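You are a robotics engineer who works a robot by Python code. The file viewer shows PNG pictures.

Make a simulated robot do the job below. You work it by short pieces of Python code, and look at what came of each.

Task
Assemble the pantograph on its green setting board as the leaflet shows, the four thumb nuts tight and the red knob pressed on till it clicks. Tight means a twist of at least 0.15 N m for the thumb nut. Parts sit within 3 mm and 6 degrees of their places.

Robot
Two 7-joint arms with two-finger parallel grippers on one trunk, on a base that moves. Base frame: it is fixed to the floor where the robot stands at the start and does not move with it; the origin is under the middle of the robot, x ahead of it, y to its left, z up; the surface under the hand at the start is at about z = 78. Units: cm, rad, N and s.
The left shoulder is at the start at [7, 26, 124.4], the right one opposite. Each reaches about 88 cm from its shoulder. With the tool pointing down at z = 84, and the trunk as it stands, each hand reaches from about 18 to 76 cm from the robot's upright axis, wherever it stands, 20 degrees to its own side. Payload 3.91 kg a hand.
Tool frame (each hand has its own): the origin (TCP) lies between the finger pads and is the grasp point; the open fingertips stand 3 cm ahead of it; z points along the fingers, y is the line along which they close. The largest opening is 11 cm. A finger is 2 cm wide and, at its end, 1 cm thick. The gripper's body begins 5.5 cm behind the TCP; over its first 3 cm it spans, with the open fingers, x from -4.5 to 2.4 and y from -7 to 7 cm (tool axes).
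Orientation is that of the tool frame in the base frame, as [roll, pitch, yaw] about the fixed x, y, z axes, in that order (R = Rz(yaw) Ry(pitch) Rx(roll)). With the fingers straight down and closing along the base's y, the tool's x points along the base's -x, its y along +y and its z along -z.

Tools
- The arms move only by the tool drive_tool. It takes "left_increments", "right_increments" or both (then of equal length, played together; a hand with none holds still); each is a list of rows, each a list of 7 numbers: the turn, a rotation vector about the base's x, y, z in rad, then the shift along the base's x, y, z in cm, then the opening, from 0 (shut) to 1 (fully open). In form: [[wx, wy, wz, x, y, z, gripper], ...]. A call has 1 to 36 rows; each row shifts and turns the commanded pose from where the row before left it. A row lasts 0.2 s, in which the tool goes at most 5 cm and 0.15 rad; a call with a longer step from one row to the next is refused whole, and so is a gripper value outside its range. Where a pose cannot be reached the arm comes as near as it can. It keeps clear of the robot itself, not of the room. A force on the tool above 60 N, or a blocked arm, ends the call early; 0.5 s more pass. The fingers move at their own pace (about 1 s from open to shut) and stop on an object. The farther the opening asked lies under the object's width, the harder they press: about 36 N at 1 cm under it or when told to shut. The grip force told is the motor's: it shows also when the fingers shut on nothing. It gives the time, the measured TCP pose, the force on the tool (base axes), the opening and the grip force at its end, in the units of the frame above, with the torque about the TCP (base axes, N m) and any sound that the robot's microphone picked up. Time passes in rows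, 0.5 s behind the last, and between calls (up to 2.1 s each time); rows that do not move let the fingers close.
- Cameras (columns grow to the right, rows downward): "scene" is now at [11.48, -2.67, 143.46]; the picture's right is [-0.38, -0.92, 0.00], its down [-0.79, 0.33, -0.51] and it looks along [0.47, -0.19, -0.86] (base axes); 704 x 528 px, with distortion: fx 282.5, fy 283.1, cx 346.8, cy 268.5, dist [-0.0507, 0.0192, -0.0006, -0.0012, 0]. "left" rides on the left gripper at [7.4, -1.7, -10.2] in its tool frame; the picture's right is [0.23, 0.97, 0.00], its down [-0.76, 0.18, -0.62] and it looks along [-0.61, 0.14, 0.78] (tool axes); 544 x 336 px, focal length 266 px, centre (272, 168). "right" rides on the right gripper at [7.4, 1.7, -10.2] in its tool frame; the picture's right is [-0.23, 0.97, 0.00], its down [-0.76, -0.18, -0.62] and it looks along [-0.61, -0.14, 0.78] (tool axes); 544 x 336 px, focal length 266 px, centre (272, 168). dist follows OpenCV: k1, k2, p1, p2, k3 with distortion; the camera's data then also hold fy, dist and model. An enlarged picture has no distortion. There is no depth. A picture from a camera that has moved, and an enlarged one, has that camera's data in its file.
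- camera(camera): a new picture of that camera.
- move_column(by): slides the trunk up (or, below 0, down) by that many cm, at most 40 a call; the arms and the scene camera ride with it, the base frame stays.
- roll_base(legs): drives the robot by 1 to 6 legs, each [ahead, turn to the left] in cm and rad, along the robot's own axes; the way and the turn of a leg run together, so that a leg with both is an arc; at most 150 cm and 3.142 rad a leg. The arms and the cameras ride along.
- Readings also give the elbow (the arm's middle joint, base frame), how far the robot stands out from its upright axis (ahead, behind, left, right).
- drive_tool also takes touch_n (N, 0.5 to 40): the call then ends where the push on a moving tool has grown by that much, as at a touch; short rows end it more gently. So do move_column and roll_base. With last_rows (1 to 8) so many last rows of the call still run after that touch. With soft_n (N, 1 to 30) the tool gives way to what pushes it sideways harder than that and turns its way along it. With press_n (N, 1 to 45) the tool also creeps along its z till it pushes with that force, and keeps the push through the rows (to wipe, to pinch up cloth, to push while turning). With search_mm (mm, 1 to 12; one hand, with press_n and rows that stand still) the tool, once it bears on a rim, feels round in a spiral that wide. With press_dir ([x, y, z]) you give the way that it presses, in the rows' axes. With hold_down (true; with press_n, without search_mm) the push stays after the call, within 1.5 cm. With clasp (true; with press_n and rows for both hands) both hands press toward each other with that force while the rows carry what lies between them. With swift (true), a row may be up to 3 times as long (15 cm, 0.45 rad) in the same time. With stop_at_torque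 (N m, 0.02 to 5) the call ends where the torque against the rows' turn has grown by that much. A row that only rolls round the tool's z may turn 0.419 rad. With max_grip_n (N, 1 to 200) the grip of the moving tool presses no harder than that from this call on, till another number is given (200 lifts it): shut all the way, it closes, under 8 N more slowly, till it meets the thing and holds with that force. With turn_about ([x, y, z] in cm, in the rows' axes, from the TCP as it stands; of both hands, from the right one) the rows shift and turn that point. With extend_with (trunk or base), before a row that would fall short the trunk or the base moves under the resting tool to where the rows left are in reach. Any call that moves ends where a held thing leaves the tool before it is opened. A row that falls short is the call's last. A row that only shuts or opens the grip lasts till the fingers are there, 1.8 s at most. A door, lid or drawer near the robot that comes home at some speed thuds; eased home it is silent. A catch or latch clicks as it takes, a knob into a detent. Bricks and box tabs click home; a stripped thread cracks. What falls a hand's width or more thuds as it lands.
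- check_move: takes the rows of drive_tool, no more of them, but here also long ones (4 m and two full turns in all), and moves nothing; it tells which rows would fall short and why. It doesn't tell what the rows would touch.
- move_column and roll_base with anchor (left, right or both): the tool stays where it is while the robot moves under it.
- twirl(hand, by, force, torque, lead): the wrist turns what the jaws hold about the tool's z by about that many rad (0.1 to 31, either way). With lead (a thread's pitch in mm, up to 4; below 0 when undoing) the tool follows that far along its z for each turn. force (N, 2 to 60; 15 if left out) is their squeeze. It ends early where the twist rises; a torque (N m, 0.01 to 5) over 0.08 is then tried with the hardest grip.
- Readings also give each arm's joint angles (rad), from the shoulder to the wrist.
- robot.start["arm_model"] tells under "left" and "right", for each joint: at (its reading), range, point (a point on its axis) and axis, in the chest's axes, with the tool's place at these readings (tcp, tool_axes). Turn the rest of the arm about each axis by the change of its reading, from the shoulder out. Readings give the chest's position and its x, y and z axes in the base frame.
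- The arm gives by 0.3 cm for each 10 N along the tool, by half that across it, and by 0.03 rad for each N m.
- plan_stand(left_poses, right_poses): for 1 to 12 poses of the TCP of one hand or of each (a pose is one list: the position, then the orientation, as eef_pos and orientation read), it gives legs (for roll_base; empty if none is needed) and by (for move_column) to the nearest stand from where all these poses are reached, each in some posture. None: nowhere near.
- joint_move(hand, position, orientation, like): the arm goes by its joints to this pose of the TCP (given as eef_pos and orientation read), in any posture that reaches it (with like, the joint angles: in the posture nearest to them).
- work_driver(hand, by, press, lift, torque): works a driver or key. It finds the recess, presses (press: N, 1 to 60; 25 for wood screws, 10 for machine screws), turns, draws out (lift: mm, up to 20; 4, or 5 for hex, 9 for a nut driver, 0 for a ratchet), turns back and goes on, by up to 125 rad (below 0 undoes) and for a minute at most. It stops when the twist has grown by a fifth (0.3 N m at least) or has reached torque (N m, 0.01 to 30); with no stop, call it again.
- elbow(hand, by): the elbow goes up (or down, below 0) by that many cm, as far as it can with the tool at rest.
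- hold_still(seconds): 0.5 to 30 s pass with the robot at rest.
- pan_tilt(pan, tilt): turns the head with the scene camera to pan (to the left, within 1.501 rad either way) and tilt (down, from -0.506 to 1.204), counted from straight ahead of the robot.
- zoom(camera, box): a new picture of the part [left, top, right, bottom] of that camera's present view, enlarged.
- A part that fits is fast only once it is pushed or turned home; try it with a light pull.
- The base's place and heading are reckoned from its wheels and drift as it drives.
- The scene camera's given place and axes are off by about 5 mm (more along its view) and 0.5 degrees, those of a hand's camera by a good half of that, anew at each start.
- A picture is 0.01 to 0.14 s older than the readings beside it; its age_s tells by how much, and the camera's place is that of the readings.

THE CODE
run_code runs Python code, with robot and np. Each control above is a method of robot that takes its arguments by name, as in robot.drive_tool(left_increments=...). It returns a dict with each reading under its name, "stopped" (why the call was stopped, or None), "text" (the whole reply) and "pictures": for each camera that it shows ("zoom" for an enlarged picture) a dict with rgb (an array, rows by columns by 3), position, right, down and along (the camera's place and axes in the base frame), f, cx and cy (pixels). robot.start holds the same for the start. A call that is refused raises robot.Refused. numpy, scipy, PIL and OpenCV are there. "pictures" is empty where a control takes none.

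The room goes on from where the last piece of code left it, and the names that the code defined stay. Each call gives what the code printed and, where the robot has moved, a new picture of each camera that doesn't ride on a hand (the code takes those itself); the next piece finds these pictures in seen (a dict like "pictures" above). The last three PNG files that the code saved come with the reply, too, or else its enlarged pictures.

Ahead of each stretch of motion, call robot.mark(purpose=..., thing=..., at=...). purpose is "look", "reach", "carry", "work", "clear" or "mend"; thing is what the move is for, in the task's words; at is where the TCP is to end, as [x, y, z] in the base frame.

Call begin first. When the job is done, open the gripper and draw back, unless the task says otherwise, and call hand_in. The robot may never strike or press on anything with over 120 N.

Request:
begin()

```text
The code runs in /workdir/runs/start0.
time_s: 0.0
left_eef_pos: [36.83, 12.12, 108.02]
left_orientation: [-3.141, 0.001, -3.139]
left_contact_force: [-0.2, 0.2, -0.4]
left_ft_torque: [0.01, 0.0, 0.01]
left_opening: 11.01
left_gripper_force: 0.2
left_joint angles: [2.053, 0.319, -1.756, 2.354, -1.223, 0.302, -2.667]
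left_elbow: [40.04, 34.95, 141.1]
right_eef_pos: [41.42, -19.24, 112.84]
right_orientation: [-3.141, 0.002, 3.14]
right_contact_force: [0.4, 0.3, 0.4]
right_ft_torque: [-0.02, -0.04, -0.03]
right_opening: 11.0
right_gripper_force: 0.0
right_joint angles: [2.056, 0.546, -1.635, 2.236, -1.459, 0.44, -3.011]
right_elbow: [37.15, -43.18, 139.98]
trunk travel left (down, up): [-75.4, 18.6]
robot x, y, heading: [-0.35, -0.37, -0.002]
stands out: [47.7, 28.4, 42.3, 49.5]
chest position: [0.05, 0.11, 124.33]
chest axes: [[1.0, 0.0, -0.0002], [0.0, 1.0, 0.0], [0.0002, 0.0, 1.0]]
head pan, tilt: [-0.391, 1.035]
at 0 s; pictures: scene
```

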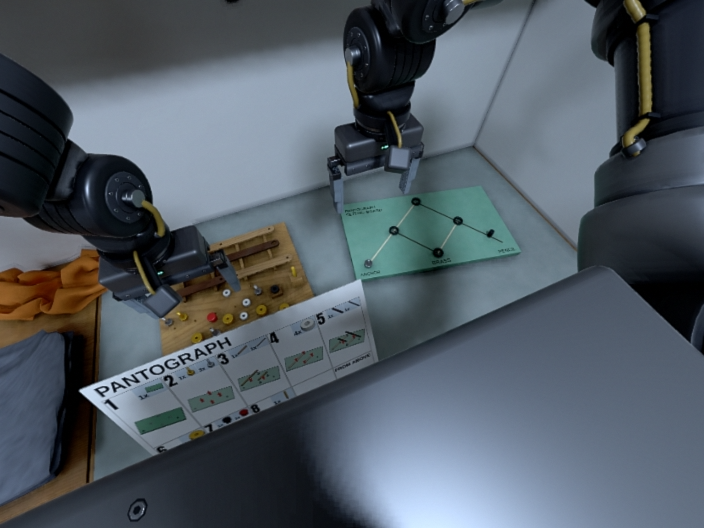

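```python
from PIL import Image
import json
def save(p,name):
    Image.fromarray(p['rgb']).save(name)
print(robot.start.keys())
print(robot.start['arm_model'])
r=robot.zoom(camera='scene',box=[70,270,390,470]); save(r['pictures']['zoom'],'a.png')
print({k:v for k,v in r['pictures']['zoom'].items() if k!='rgb'}, r['pictures']['zoom']['rgb'].shape)
r=robot.camera(camera='left'); save(r['pictures']['left'],'b.png')
r=robot.camera(camera='right'); save(r['pictures']['right'],'c.png')
```

```text
dict_keys(['stopped', 'text', 'time_s', 'left_eef_pos', 'left_orientation', 'left_contact_force', 'left_ft_torque', 'left_opening', 'left_gripper_force', 'left_joint angles', 'left_elbow', 'right_eef_pos', 'right_orientation', 'right_contact_force', 'right_ft_torque', 'right_opening', 'right_gripper_force', 'right_joint angles', 'right_elbow', 'trunk travel left (down, up)', 'robot x, y, heading', 'stands out', 'chest position', 'chest axes', 'head pan, tilt', 'pictures', 'arm_model'])
{'left': {'at': [2.05303, 0.31905, -1.75598, 2.35393, -1.22382, 0.30212, -2.66616], 'range': [[-1.15192, 2.96706], [-0.40143, 2.56563], [-2.56563, 2.56563], [0.03491, 2.51327], [-1.46608, 1.46608], [-2.00713, 2.00713], [-3.00197, 3.00197]], 'point': [[6.98, 18.78, 0.01], [6.98, 26.02, 0.01], [16.53, 29.58, 5.01], [39.92, 35.0, 16.61], [34.68, 13.16, 10.0], [36.74, 12.11, 2.6], [36.74, 12.11, -2.9]], 'axis': [[0.0, -1.0, 0.0], [-0.4639, 0.0, 0.8859], [-0.8412, -0.3138, -0.4404], [0.4048, 0.1748, -0.8976], [-0.8492, 0.436, -0.298], [0.4567, 0.8896, 0.0003], [-0.0007, 0.0, 1.0]], 'slides': [False, False, False, False, False, False, False], 'tcp': [36.75, 12.11, -16.4], 'tool_axes': [[-1.0, -0.0011, -0.0007], [-0.0011, 1.0, 0.0], [0.0007, 0.0, -1.0]]}, 'right': {'at': [2.05547, 0.54681, -1.6359, 2.23577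, -1.45997, 0.43912, -3.00999], 'range': [[-1.15192, 2.96706], [-0.40143, 2.56563], [-2.56563, 2.56563], [0.03491, 2.51327], [-1.46608, 1.46608], [-2.00713, 2.00713], [-3.00197, 3.00197]], 'point': [[6.98, -18.77, 0.01], [6.98, -26.01, 0.01], [15.56, -31.91, 4.53], [37.1, -43.04, 15.64], [37.99, -19.67, 14.63], [41.28, -19.24, 7.62], [41.29, -19.25, 2.12]], 'axis': [[0.0, -1.0, 0.0], [0.466, 0.0, -0.8848], [0.7558, -0.5199, 0.3981], [-0.435, 0.0557, 0.8987], [0.8967, 0.1168, 0.4269], [-0.1288, 0.9917, -0.0007], [0.0021, -0.0004, -1.0]], 'slides': [False, False, False, False, False, False, False], 'tcp': [41.31, -19.25, -11.38], 'tool_axes': [[-1.0, 0.0025, -0.0021], [0.0025, 1.0, -0.0004], [0.0021, -0.0004, -1.0]]}}
{'position': array([ 11.48,  -2.67, 143.46]), 'right': array([-0.3809, -0.9246,  0.    ]), 'down': array([-0.7949,  0.3274, -0.5108]), 'along': array([ 0.4723, -0.1946, -0.8597]), 'f': 603.4, 'cx': 609.1, 'cy': 38.9, 'age_s': 0.102} (525, 704, 3)
at 0 s; pictures: a.png, b.png, c.png
```

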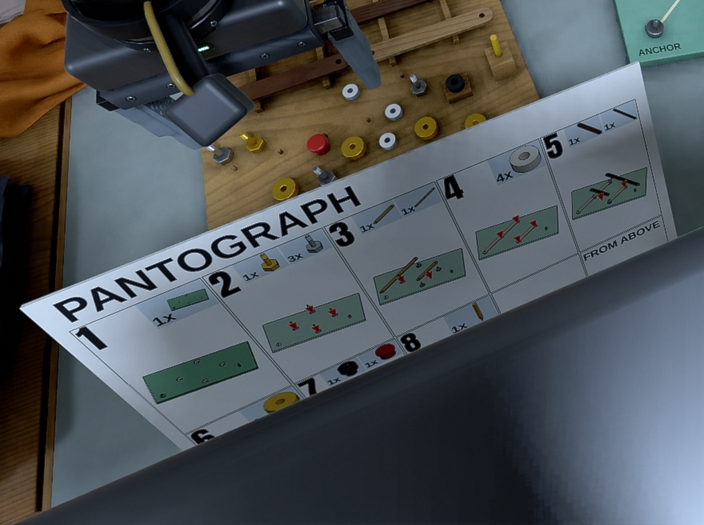

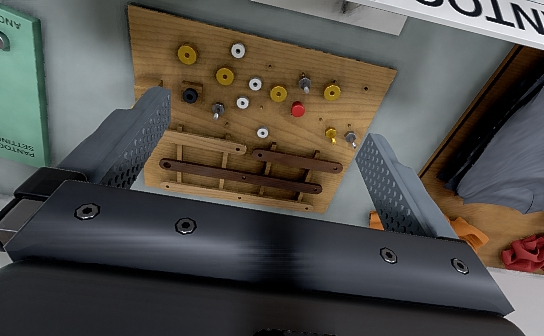

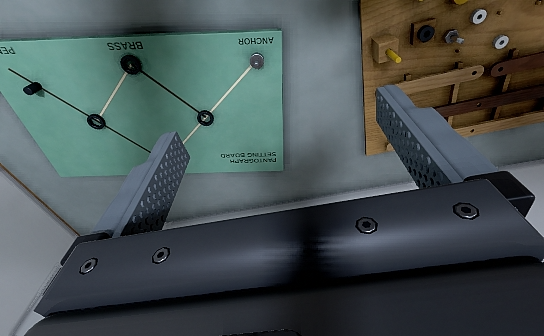

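```python
r=robot.zoom(camera='scene',box=[130,355,250,445]); save(r['pictures']['zoom'],'a.png')
r=robot.zoom(camera='scene',box=[215,320,335,410]); save(r['pictures']['zoom'],'b.png')
r=robot.zoom(camera='scene',box=[270,295,380,380]); save(r['pictures']['zoom'],'c.png')
```

```text
at 0 s; pictures: a.png, b.png, c.png
```

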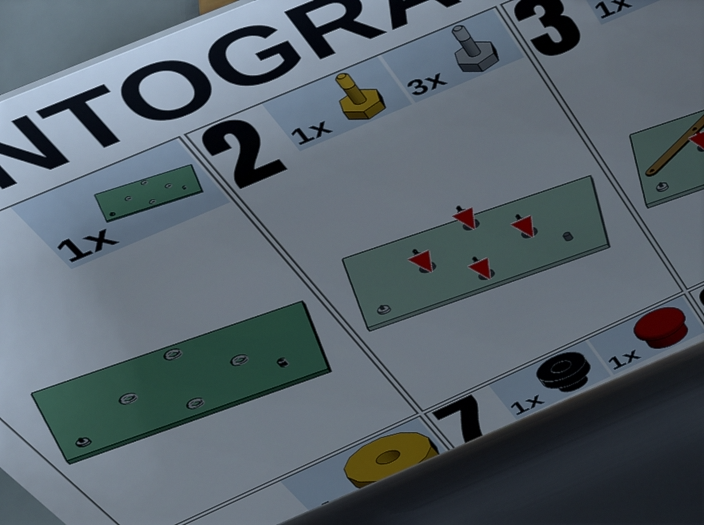

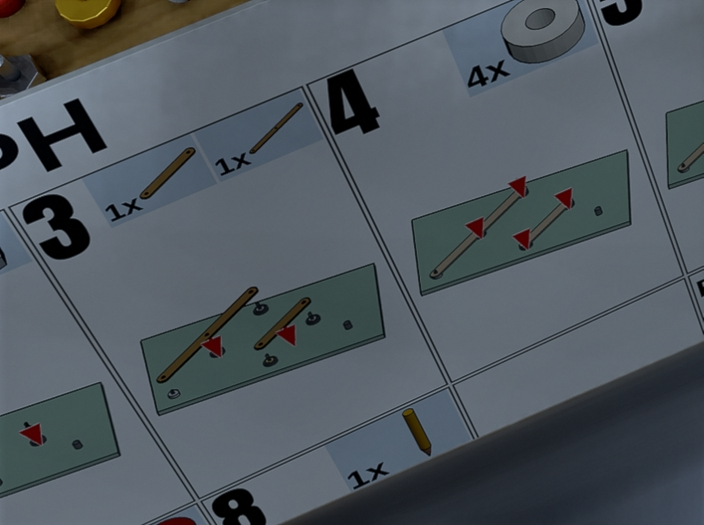

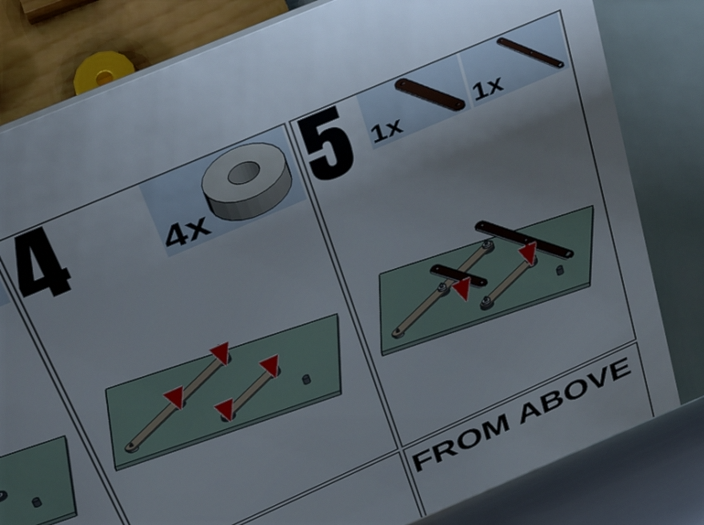

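```python
r=robot.zoom(camera='scene',box=[335,165,530,300]); save(r['pictures']['zoom'],'a.png')
r=robot.zoom(camera='scene',box=[150,215,320,355]); save(r['pictures']['zoom'],'b.png')
r=robot.zoom(camera='left',box=[120,0,400,220]); save(r['pictures']['zoom'],'c.png')
```

```text
at 0 s; pictures: a.png, b.png, c.png
```

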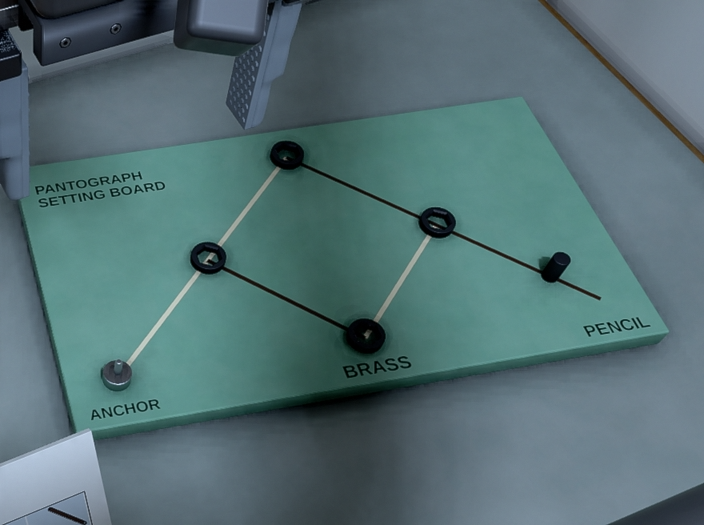

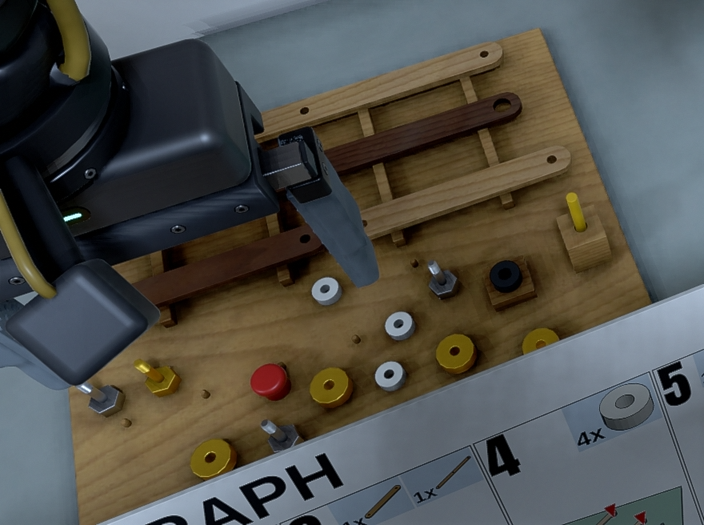

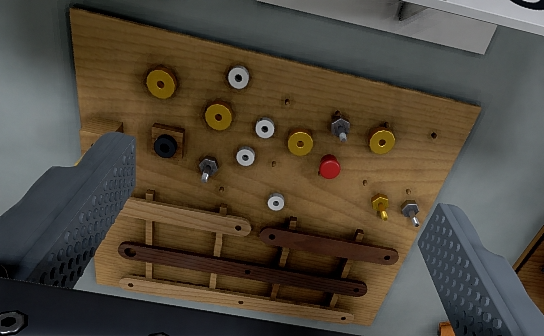

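```python
import cv2
from scipy.spatial.transform import Rotation as Rot
np.set_printoptions(precision=3,suppress=True,linewidth=150)
def ray(p,u,v):
    if 'dist' in p and p.get('dist') is not None:
        K=np.array([[p['f'],0,p['cx']],[0,p.get('fy',p['f']),p['cy']],[0,0,1.]])
        x,y=cv2.undistortPoints(np.array([[[u,v]]],float),K,np.array(p['dist'],float))[0,0]
    else:
        x,y=(u-p['cx'])/p['f'],(v-p['cy'])/p['f']
    d=np.array(p['along'])+x*np.array(p['right'])+y*np.array(p['down'])
    return np.array(p['position'],float),d/np.linalg.norm(d)
def onz(p,u,v,z):
    o,d=ray(p,u,v); return o+d*(z-o[2])/d[2]
def proj(p,X):
    X=np.atleast_2d(np.array(X,float))-np.array(p['position'])
    x=X@np.array(p['right']);y=X@np.array(p['down']);z=X@np.array(p['along'])
    x=x/z;y=y/z
    if 'dist' in p and p.get('dist') is not None:
        k1,k2,p1,p2,k3=p['dist'];r2=x*x+y*y;s=1+k1*r2+k2*r2*r2+k3*r2**3
        x,y=x*s+2*p1*x*y+p2*(r2+2*x*x),y*s+p1*(r2+2*y*y)+2*p2*x*y
        return np.c_[p['cx']+p['f']*x,p['cy']+p.get('fy',p['f'])*y]
    return np.c_[p['cx']+p['f']*x,p['cy']+p['f']*y]
def tri(rays):
    A=np.zeros((3,3));b=np.zeros(3)
    for o,d in rays:
        M=np.eye(3)-np.outer(d,d);A+=M;b+=M@o
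    X=np.linalg.solve(A,b)
    return X,[np.linalg.norm((np.eye(3)-np.outer(d,d))@(X-o)) for o,d in rays]
S0=robot.camera(camera='scene')['pictures']['scene']
L0=robot.camera(camera='left')['pictures']['left']
R0=robot.camera(camera='right')['pictures']['right']
for p in (S0,L0,R0): print({k:v for k,v in p.items() if k!='rgb'})
ZB=robot.zoom(camera='scene',box=[335,165,530,300])['pictures']['zoom']
ZT=robot.zoom(camera='scene',box=[150,215,320,355])['pictures']['zoom']
ZL=robot.zoom(camera='left',box=[120,0,400,220])['pictures']['zoom']
for n,(u,v),(u2,v2) in [('anchor',(117,372),(257,62)),('j1',(208,256),(205,118)),('brass',(365,334),(131,64)),('j3',(437,221),(96,121)),('post',(561,258),(28,90))]:
    print(n,tri([ray(ZB,u,v),ray(R0,u2,v2)]))
for n,(u,v),(u2,v2) in [('washer',(326,289),(276,202)),('red',(269,379),(330,167)),('nut',(330,384),(300,143)),('nut',(455,351),(218,117)),('black',(505,272),(165,146)),('hole',(304,239),(271,237))]:
    print(n,tri([ray(ZT,u,v),ray(ZL,u2,v2)]))
for uv in [(80,390),(360,281),(152,455),(378,360)]:
    print([onz(S0,*uv,z) for z in (80,90,100)])
```

```text
{'position': array([ 11.48,  -2.67, 143.46]), 'right': array([-0.381, -0.925,  0.   ]), 'down': array([-0.795,  0.327, -0.511]), 'along': array([ 0.472, -0.195, -0.86 ]), 'f': 282.5, 'cx': 346.8, 'cy': 268.5, 'fy': 283.1, 'dist': array([-0.051,  0.019, -0.001, -0.001,  0.   ]), 'model': 'radial', 'age_s': 0.102}
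{'position': array([ 29.39,  10.34, 118.1 ]), 'right': array([-0.228,  0.974,  0.001]), 'down': array([0.762, 0.178, 0.623]), 'along': array([ 0.606,  0.142, -0.783]), 'f': 266.1, 'cx': 272.0, 'cy': 168.0, 'age_s': 0.112}
{'position': array([ 34.06, -17.57, 123.34]), 'right': array([ 0.23 ,  0.973, -0.001]), 'down': array([ 0.76 , -0.179,  0.624]), 'along': array([ 0.607, -0.144, -0.781]), 'f': 266.1, 'cx': 272.0, 'cy': 168.0, 'age_s': 0.115}
anchor (array([ 46.592, -23.217,  78.725]), [np.float64(0.15543664577759764), np.float64(0.1554366457775944)])
j1 (array([ 55.194, -35.998,  76.677]), [np.float64(0.03555189001695241), np.float64(0.035551890016948896)])
brass (array([ 42.25 , -42.936,  78.834]), [np.float64(0.21110235543622594), np.float64(0.21110235543621467)])
j3 (array([ 49.906, -54.755,  78.963]), [np.float64(0.3620672023257947), np.float64(0.3620672023257999)])
post (array([ 41.398, -59.426,  81.784]), [np.float64(0.4138555145158987), np.float64(0.413855514515899)])
washer (array([54.086, 14.473, 75.927]), [np.float64(0.19207741035661507), np.float64(0.1920774103566218)])
red (array([48.743, 19.53 , 75.361]), [np.float64(0.03976311964899251), np.float64(0.03976311964900418)])
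nut (array([46.308, 15.406, 76.331]), [np.float64(0.009088694378564549), np.float64(0.009088694378565203)])
nut (array([44.77 ,  6.699, 77.919]), [np.float64(0.14544948757338017), np.float64(0.14544948757336099)])
black (array([48.424,  1.964, 79.311]), [np.float64(0.07036709320291168), np.float64(0.07036709320289157)])
hole (array([56.797, 14.495, 79.122]), [np.float64(0.3439237061359902), np.float64(0.34392370613600215)])
[array([40.126, 47.018, 80.   ]), array([35.612, 39.188, 90.   ]), array([ 31.098,  31.358, 100.   ])]
[array([ 41.645, -18.736,  80.   ]), array([ 36.892, -16.204,  90.   ]), array([ 32.139, -13.673, 100.   ])]
[array([22.113, 33.308, 80.   ]), array([20.438, 27.639, 90.   ]), array([ 18.762,  21.969, 100.   ])]
[array([ 22.075, -14.484,  80.   ]), array([ 20.406, -12.622,  90.   ]), array([ 18.736, -10.761, 100.   ])]
at 0 s; pictures: 014_zoom.png, 015_zoom.png, 016_zoom.png
```

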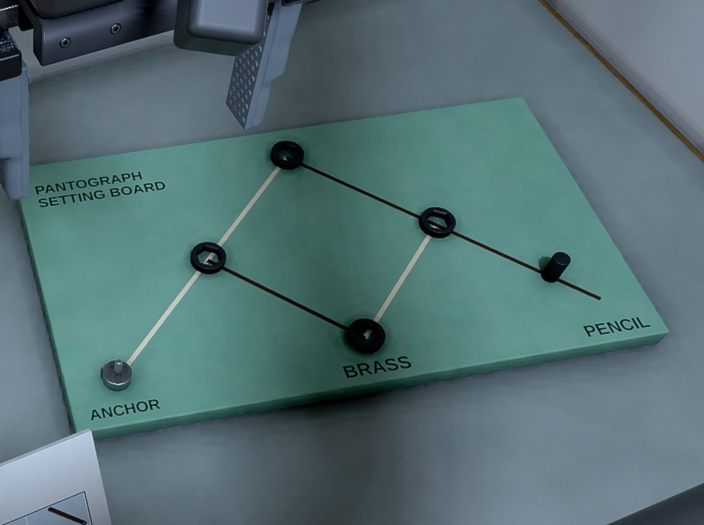

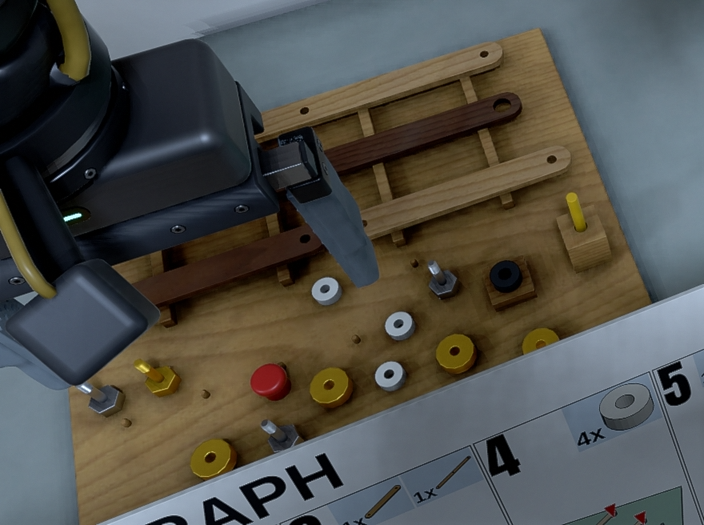

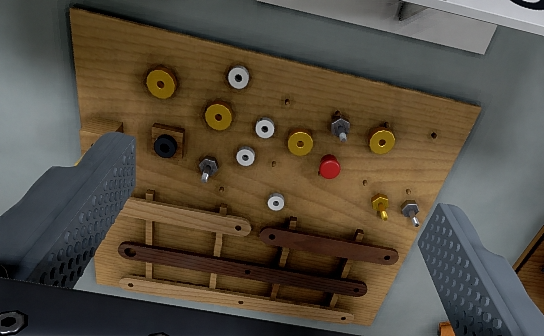

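```python
def pn(p,a,b):
    o,d1=ray(p,*a);_,d2=ray(p,*b);n=np.cross(d1,d2);return o,n/np.linalg.norm(n)
o,n1=pn(S0,(80,390),(152,455));_,n2=pn(S0,(360,281),(378,360))
d=np.cross(n1,n2);d/=np.linalg.norm(d);print('side dir',d)
o2,n3=pn(L0,(305,0),(544,52))
for uv in [(80,390),(360,281)]:
    o,dd=ray(S0,*uv);t=(n3@(o2-o))/(n3@dd);print(o+t*dd)
ori=[np.pi,0,np.pi]
pts={'boltL':[50,28,82],'bar':[64,12,82],'nutL':[43,24,82],'pencil':[38,-66,84],'top':[62,-46,83],'j3':[50,-55,83]}
print(robot.plan_stand(right_poses=[v+ori for v in pts.values()]))
cur=np.array(robot.start['right_eef_pos'])
for k,v in pts.items():
    mid=np.array([v[0],v[1],112.8])
    print(k,robot.check_move(right_increments=[[0,0,0,*(mid-cur),1],[0,0,0,*(np.array(v)-mid),1]])['text'])
r=robot.zoom(camera='left',box=[250,0,544,120]); save(r['pictures']['zoom'],'a.png')
r=robot.zoom(camera='right',box=[0,10,300,190]); save(r['pictures']['zoom'],'b.png')
r=robot.zoom(camera='right',box=[350,0,544,160]); save(r['pictures']['zoom'],'c.png')
```

```text
side dir [-0.516 -0.016 -0.856]
[ 29.805  29.115 102.865]
[ 32.205 -13.708  99.86 ]
{'stopped': None, 'text': 'legs: [[0.0, 0.524]]\nby: -10.0', 'legs': [[0.0, 0.524]], 'by': -10.0, 'pictures': {}}
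boltL right hand would fall short: row 1, 2 (row 1: the arm would meet the other arm; short by 23.9 cm and 0.0 rad; no clear posture reaches the last pose from here; with extend_with the robot looks for a place from which the rows are in reach)
bar right hand would fall short: row 1, 2 (row 1: the arm would meet the robot's body; short by 9.4 cm and 0.0 rad; no clear posture reaches the last pose from here; it does with the base 20.0 cm ahead and 0.0 to the left; with extend_with the robot looks for a place from which the rows are in reach)
nutL right hand would fall short: row 1, 2 (row 1: the arm would meet the other arm; short by 20.1 cm and 0.0 rad; no clear posture reaches the last pose from here; it does with the tool turned by [0.524, 0.0, 0.0] rad about the base axes; with extend_with the robot looks for a place from which the rows are in reach)
pencil right hand would fall short: row 1, 2 (row 1: joint 5, 7 at its end (1 is at the shoulder); short by 46.3 cm and 0.0 rad; another posture of the arm reaches the last pose; with extend_with the robot looks for a place from which the rows are in reach)
top right hand would fall short: row 1, 2 (row 1: joint 5, 7 at its end (1 is at the shoulder); short by 33.6 cm and 0.0 rad; another posture of the arm reaches the last pose; with extend_with the robot looks for a place from which the rows are in reach)
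j3 right hand would fall short: row 1, 2 (row 1: joint 5, 7 at its end (1 is at the shoulder); short by 36.5 cm and 0.0 rad; another posture of the arm reaches the last pose; with extend_with the robot looks for a place from which the rows are in reach)
at 0 s; pictures: scene, a.png, b.png, c.png
```

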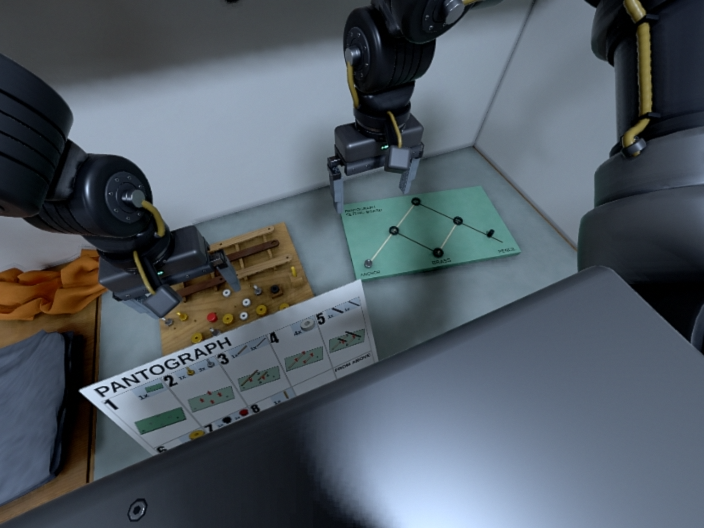

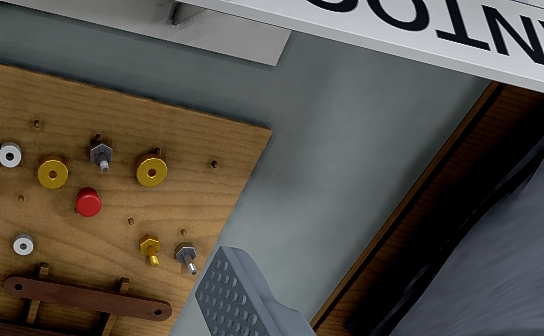

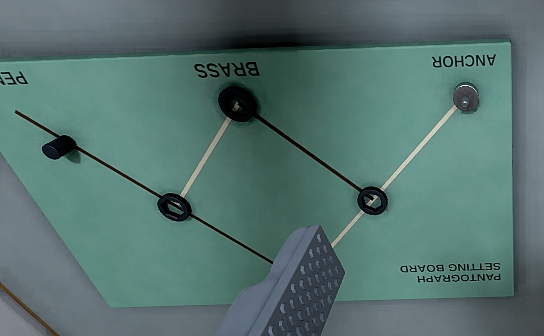

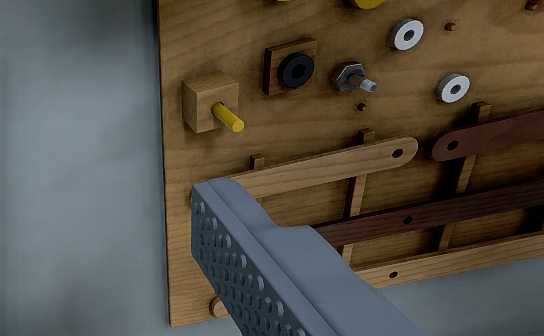

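```python
robot.mark(purpose='look',thing='leaflet',at=list(robot.start['right_eef_pos']))
r=robot.pan_tilt(pan=0.0,tilt=0.88)
print(r['text'])
S1=robot.camera(camera='scene')['pictures']['scene']
print({k:v for k,v in S1.items() if k!='rgb'})
```

```text
time_s: 1.3
left_eef_pos: [36.83, 12.11, 108.02]
left_orientation: [-3.141, 0.001, -3.139]
left_contact_force: [0.2, -0.6, 0.4]
left_ft_torque: [-0.02, 0.04, -0.02]
left_opening: 11.01
left_gripper_force: 0.0
left_joint angles: [2.053, 0.319, -1.756, 2.354, -1.223, 0.302, -2.667]
left_elbow: [40.04, 34.95, 141.1]
right_eef_pos: [41.42, -19.24, 112.84]
right_orientation: [-3.141, 0.002, 3.14]
right_contact_force: [-0.3, 0.1, -0.4]
right_ft_torque: [-0.02, -0.01, 0.04]
right_opening: 11.0
right_gripper_force: 0.1
right_joint angles: [2.056, 0.546, -1.635, 2.236, -1.459, 0.44, -3.011]
right_elbow: [37.15, -43.18, 139.98]
trunk travel left (down, up): [-75.4, 18.6]
robot x, y, heading: [-0.35, -0.37, -0.002]
stands out: [47.7, 28.4, 42.3, 49.5]
chest position: [0.05, 0.1, 124.33]
chest axes: [[1.0, 0.0, -0.0002], [0.0, 1.0, 0.0001], [0.0002, -0.0001, 1.0]]
head pan, tilt: [0.002, 0.881]
{'position': array([ 12.99,   0.  , 144.6 ]), 'right': array([ 0.002, -1.   , -0.   ]), 'down': array([-0.771, -0.001, -0.636]), 'along': array([ 0.636,  0.001, -0.771]), 'f': 282.5, 'cx': 346.8, 'cy': 268.5, 'fy': 283.1, 'dist': array([-0.051,  0.019, -0.001, -0.001,  0.   ]), 'model': 'radial', 'age_s': 0.127}
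at 1 s; pictures: scene
```

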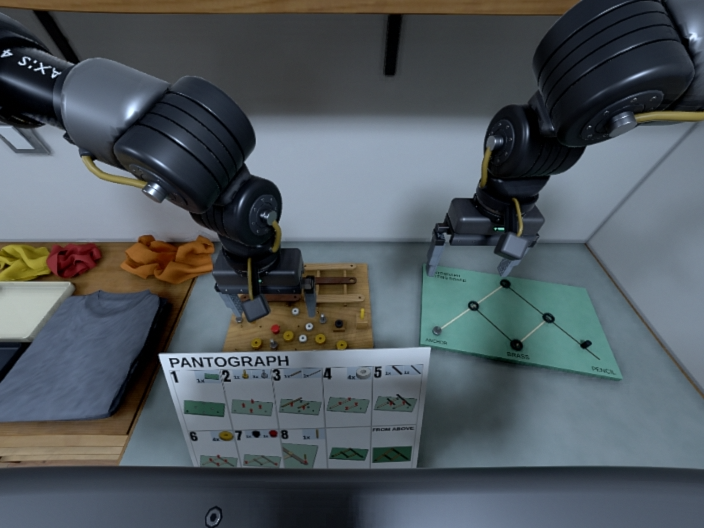

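```python
def zz(cam,box,name=None):
    p=robot.zoom(camera=cam,box=[int(b) for b in box])['pictures']['zoom']
    if name: save(p,name)
    return p
def bright(name,g=1.6):
    a=np.array(Image.open(name)).astype(float); Image.fromarray(np.clip(a*g,0,255).astype(np.uint8)).save(name)
zz('scene',[180,415,290,480],'a.png');bright('a.png')
zz('scene',[235,415,335,480],'b.png');bright('b.png')
zz('scene',[320,415,425,480],'c.png');bright('c.png')
```

```text
at 1 s; pictures: a.png, b.png, c.png
```

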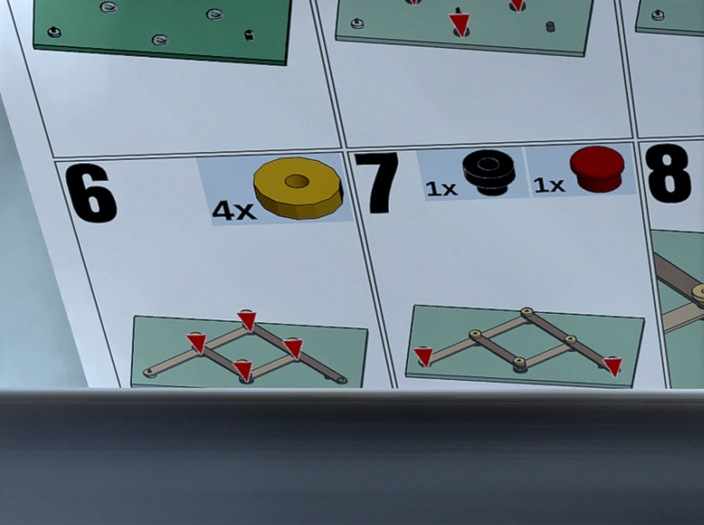

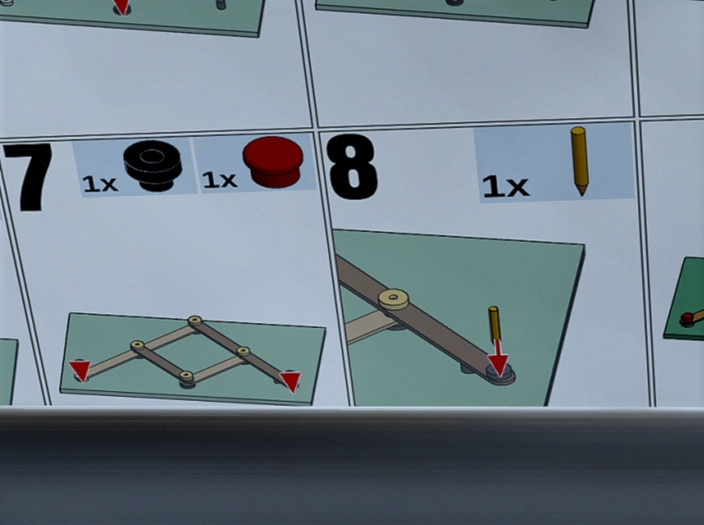

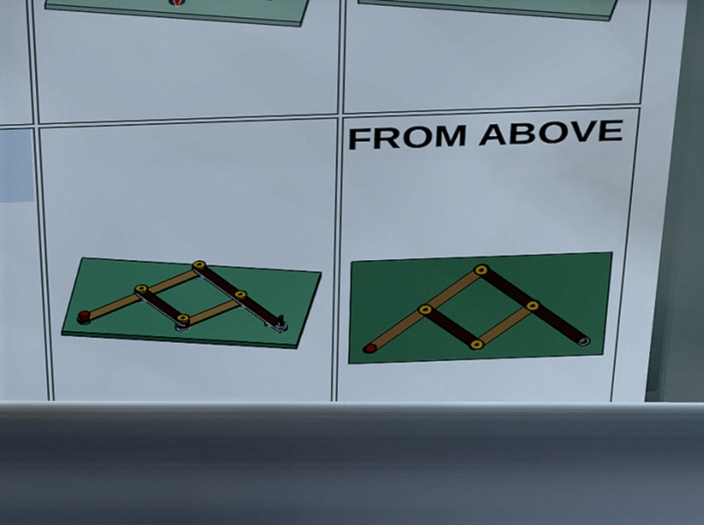

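```python
from scipy.optimize import least_squares
AM=robot.start['arm_model']
def fk(side,q,full=False):
    m=AM[side];R=np.eye(3);t=np.zeros(3);P=[]
    for i in range(7):
        a=np.array(m['axis'][i]);a=a/np.linalg.norm(a);p=np.array(m['point'][i])
        P.append(R@p+t)
        Ri=Rot.from_rotvec(a*(q[i]-m['at'][i])).as_matrix()
        t=t+R@(p-Ri@p);R=R@Ri
    T=R@np.array(m['tcp'])+t;Rt=R@np.array(m['tool_axes']).T
    return (T,Rt,np.array(P)) if full else (T,Rt)
for q4 in (0.035,0.2,0.4,0.6,1.0):
    q=np.array(AM['right']['at']);q[3]=q4
    T,Rt,P=fk('right',q,True);print(q4,np.linalg.norm(P[5]-P[1]),np.linalg.norm(P[3]-P[1]),np.linalg.norm(P[5]-P[3]))
for n,uv in dict(corner=(586,243),wallL=(250,242),rightwall=(704,397),trayFR=(367,264),trayNR=(374,349),trayNL=(222,351),bNL=(420,344),bNR=(622,378),bFR=(586,288),bFL=(422,265),tblL=(120,465),tblL2=(193,282)).items():
    print(n,onz(S1,*uv,77),onz(S1,*uv,78))
for uv in [(159,354),(431,347)]: print(ray(S1,*uv))
print(tri([ray(S1,159,354),ray(S0,80,390)]),tri([ray(S1,431,347),ray(S0,360,281)]))
zz('scene',[410,250,630,390],'a.png')
zz('scene',[210,250,385,360],'b.png')
zz('scene',[300,0,500,120],'c.png')
```

```text
0.035 62.485509033468254 37.96751506222128 25.46041633595179
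0.2 62.70988464368709 37.96751506222128 25.460416335951773
0.4 62.44600989839967 37.96751506222128 25.460416335951784
0.6 61.59815414888844 37.96751506222128 25.460416335951773
1.0 58.19821095555222 37.96751506222128 25.460416335951773
corner [ 80.214 -82.74   77.   ] [ 79.22  -81.516  78.   ]
wallL [80.275 32.81  77.   ] [79.279 32.325 78.   ]
rightwall [ 30.442 -82.471  77.   ] [ 30.183 -81.251  78.   ]
trayFR [70.582 -6.261 77.   ] [69.73  -6.169 78.   ]
trayNR [42.48  -6.821 77.   ] [42.044 -6.72  78.   ]
trayNL [41.733 31.54  77.   ] [41.308 31.073 78.   ]
bNL [ 43.777 -18.689  77.   ] [ 43.321 -18.412  78.   ]
bNR [ 34.551 -66.554  77.   ] [ 34.232 -65.57   78.   ]
bFR [ 61.181 -72.209  77.   ] [ 60.468 -71.14   78.   ]
bFL [ 70.197 -23.58   77.   ] [ 69.351 -23.232  78.   ]
tblL [17.462 45.582 77.   ] [17.395 44.908 78.   ]
tblL2 [63.383 46.499 77.   ] [62.638 45.811 78.   ]
(array([ 12.99,   0.  , 144.6 ]), array([ 0.318,  0.544, -0.776]))
(array([ 12.99,   0.  , 144.6 ]), array([ 0.389, -0.278, -0.878]))
(array([31.247, 31.419, 99.87 ]), [np.float64(0.09874917852276666), np.float64(0.09874917852277643)]) (array([ 31.863, -13.52 , 101.274]), [np.float64(0.3268019210327408), np.float64(0.3268019210327512)])
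at 1 s; pictures: a.png, b.png, c.png
```

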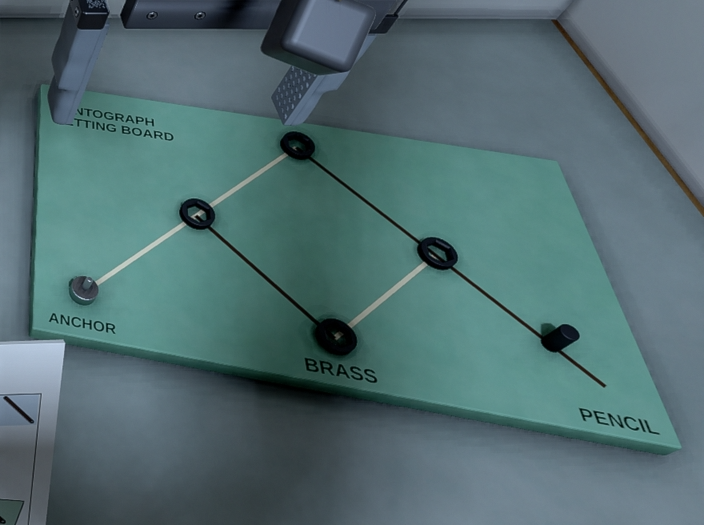

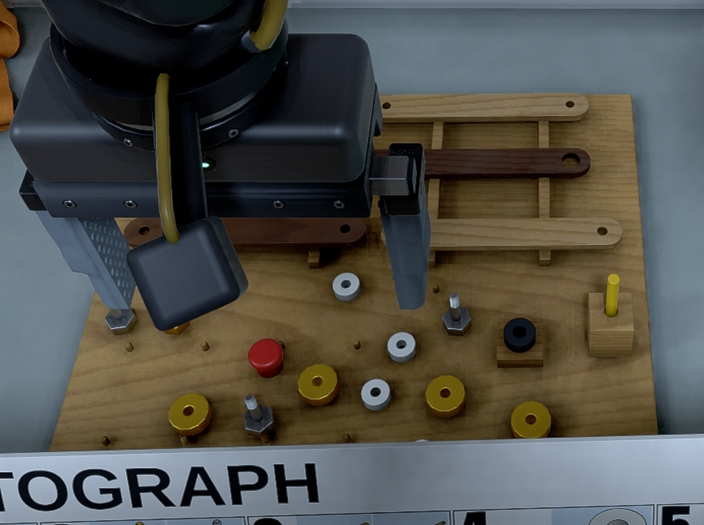

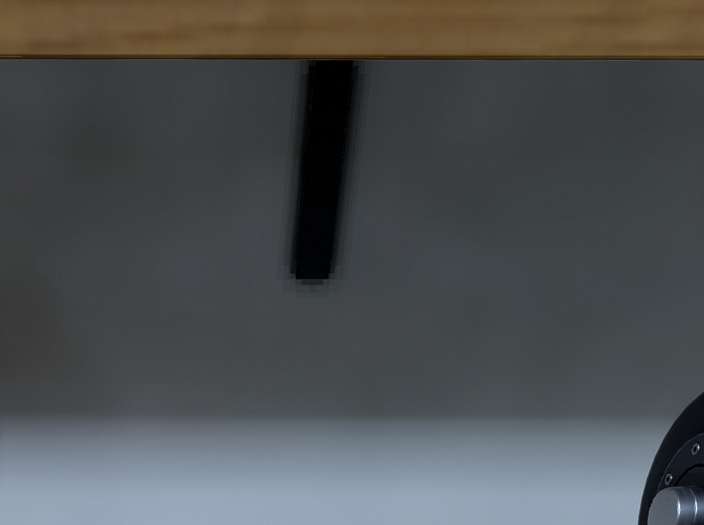

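```python
ZT1=zz('scene',[210,250,385,360]); ZB1=zz('scene',[410,250,630,390]); ZR=zz('right',[350,0,544,160]); ZRb=zz('right',[0,10,300,190])
obs={
'w1':[(ZL,276,202),(ZT1,346,285),(ZT,326,289),(ZR,454,90)],
'w2':[(ZL,245,157),(ZT1,401,344),(ZT,399,324),(ZR,408,35)],
'w3':[(ZL,265,128),(ZT1,376,392),(ZT,390,374)],
'w4':[(ZL,238,77)],
'n1':[(ZL,161,84),(ZT1,531,419)],
'n2':[(ZL,218,117),(ZT1,446,394),(ZT,455,351)],
'n3':[(ZL,300,143),(ZT1,317,382),(ZT,330,384)],
'n4':[(ZL,382,142),(ZT1,188,411),(ZT,211,457)],
'red':[(ZL,330,167),(ZT1,265,353),(ZT,269,379)],
'bush':[(ZL,165,146),(ZT1,520,332),(ZT,505,272),(ZR,297,71)],
'pencil':[(ZT1,613,278),(ZT,572,197),(ZR,238,126)],
'b1top':[(ZL,204,179),(ZT1,454,297),(ZT,433,265),(ZR,371,88)],
'b2top':[(ZL,342,139),(ZT1,250,398),(ZT,266,424)],
'b3top':[(ZL,417,224),(ZT,84,389)],
'bbtop':[(ZL,384,218),(ZT,141,363)],
'sl_R':[(ZT1,602,230),(ZT,552,159)],
'sl_L':[(ZL,239,228),(ZR,398,153),(ZT,364,222)],
'sd_R':[(ZL,271,237),(ZT1,345,228),(ZT,304,239),(ZR,453,145)],
'sd_L':[(ZL,387,256),(ZT1,146,229)],
'ld_R':[(ZL,129,252),(ZT1,571,159),(ZT,506,104)],
'ld_M':[(ZL,247,271),(ZR,407,219)],
'ld_L':[(ZL,357,289)],
'll_R':[(ZL,131,284),(ZT1,569,104),(ZT,484,54)],
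'll_M':[(ZL,241,302),(ZT1,386,105),(ZT,304,110),(ZR,393,274)],
'll_L':[(ZL,343,318)],
'anchor':[(ZB1,82,281),(ZB,118,363),(ZRb,464,102)],
'j1':[(ZB1,197,212),(ZB,208,256),(ZRb,372,201)],
'top':[(ZB1,297,144),(ZB,287,154)],
'brass':[(ZB1,336,335),(ZB,365,334),(ZRb,237,104)],
'j3':[(ZB1,438,252),(ZB,437,221),(ZRb,173,208)],
'post':[(ZB1,568,332),(ZB,561,258),(ZRb,52,151)],
'pen_end':[(ZB1,605,386),(ZB,600,298),(ZRb,15,111)],
}
for k,o in obs.items():
    s=''
    if len(o)>1:
        X,e=tri([ray(*a) for a in o]); s=f'{X} err {max(e):.2f}'
    print(k,s,'| z=80:',*[onz(*a,80)[:2] for a in o])
```

```text
w1 [52.046 13.89  79.468] err 0.42 | z=80: [51.898 14.047] [51.646 13.657] [51.307 13.453] [52.104 13.796]
w2 [47.55   9.789 79.511] err 0.42 | z=80: [47.51   9.944] [47.308  9.632] [46.872  9.434] [47.555  9.721]
w3 [45.441 11.432 76.667] err 0.15 | z=80: [44.137 11.331] [44.003 10.897] [43.605 10.714]
w4  | z=80: [40.149  8.122]
n1 [42.627  1.286 79.113] err 0.02 | z=80: [42.31  1.5 ] [42.243  1.262]
n2 [44.741  6.711 78.056] err 0.17 | z=80: [44.108  6.825] [43.876  6.548] [43.57   6.453]
n3 [46.24  15.376 76.59 ] err 0.10 | z=80: [44.829 14.956] [44.67  14.646] [44.397 14.422]
n4 [44.353 23.74  76.154] err 0.27 | z=80: [42.9   22.744] [42.732 22.295] [42.412 22.097]
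red [48.617 19.4   75.83 ] err 0.20 | z=80: [46.613 18.554] [46.661 18.217] [46.236 17.996]
bush [47.811  2.104 80.646] err 0.29 | z=80: [48.16  2.09] [48.176  2.046] [47.949  1.929] [48.183  2.629]
pencil [48.442 -3.722 86.103] err 0.38 | z=80: [52.209 -4.076] [51.943 -4.03 ] [51.14  -1.212]
b1top [49.438  6.303 82.277] err 0.48 | z=80: [50.903  6.186] [50.746  6.44 ] [50.349  6.35 ] [50.585  7.947]
b2top [44.07  19.093 78.622] err 0.17 | z=80: [43.501 18.84 ] [43.593 18.642] [43.262 18.627]
b3top [54.209 32.724 73.832] err 0.56 | z=80: [51.078 30.102] [50.065 29.068]
bbtop [61.117 33.297 62.693] err 0.10 | z=80: [51.169 26.187] [50.522 25.521]
sl_R [60.92 -3.79 72.5 ] err 0.11 | z=80: [56.033 -3.448] [55.595 -3.62 ]
sl_L [55.689 10.417 80.396] err 0.53 | z=80: [56.187 10.665] [56.072 10.918] [55.536 10.058]
sd_R [55.844 14.227 80.6  ] err 0.43 | z=80: [56.591 14.45 ] [56.172 14.259] [55.766 14.18 ] [56.378 14.868]
sd_L [49.451 23.809 89.739] err 0.14 | z=80: [56.171 28.525] [56.07  27.954]
ld_R [62.313 -1.569 79.776] err 0.44 | z=80: [62.58  -1.523] [62.166 -1.376] [61.668 -1.808]
ld_M [61.848 12.562 80.521] err 0.02 | z=80: [62.322 12.598] [62.166 12.917]
ld_L  | z=80: [62.11  26.794]
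ll_R [67.271 -1.33  80.108] err 0.33 | z=80: [67.804 -1.339] [67.364 -1.277] [66.965 -1.473]
ll_M [66.931 12.46  80.514] err 0.42 | z=80: [67.8   12.707] [67.246 12.485] [66.893 12.327] [67.594 12.977]
ll_L  | z=80: [67.665 26.704]
anchor [ 46.681 -23.133  79.821] err 0.37 | z=80: [ 46.778 -22.757] [ 46.501 -23.332] [ 46.526 -23.168]
j1 [ 55.17  -35.844  76.957] err 0.20 | z=80: [ 53.477 -34.197] [ 53.031 -34.307] [ 53.72  -34.699]
top [ 68.959 -53.31   69.008] err 0.10 | z=80: [ 60.909 -45.645] [ 60.383 -45.747]
brass [ 42.358 -42.819  78.955] err 0.35 | z=80: [ 42.078 -41.945] [ 41.675 -41.968] [ 42.114 -42.608]
j3 [ 49.962 -54.566  79.126] err 0.58 | z=80: [ 49.537 -53.494] [ 49.093 -53.468] [ 49.841 -54.583]
post [ 41.491 -59.205  81.79 ] err 0.54 | z=80: [ 42.357 -60.483] [ 42.015 -60.51 ] [ 41.991 -61.791]
pen_end [ 38.001 -61.423  79.821] err 0.60 | z=80: [ 37.992 -60.856] [ 37.58  -60.851] [ 38.138 -62.091]
at 1 s; pictures: 038_zoom.png, 039_zoom.png, 040_zoom.png
```

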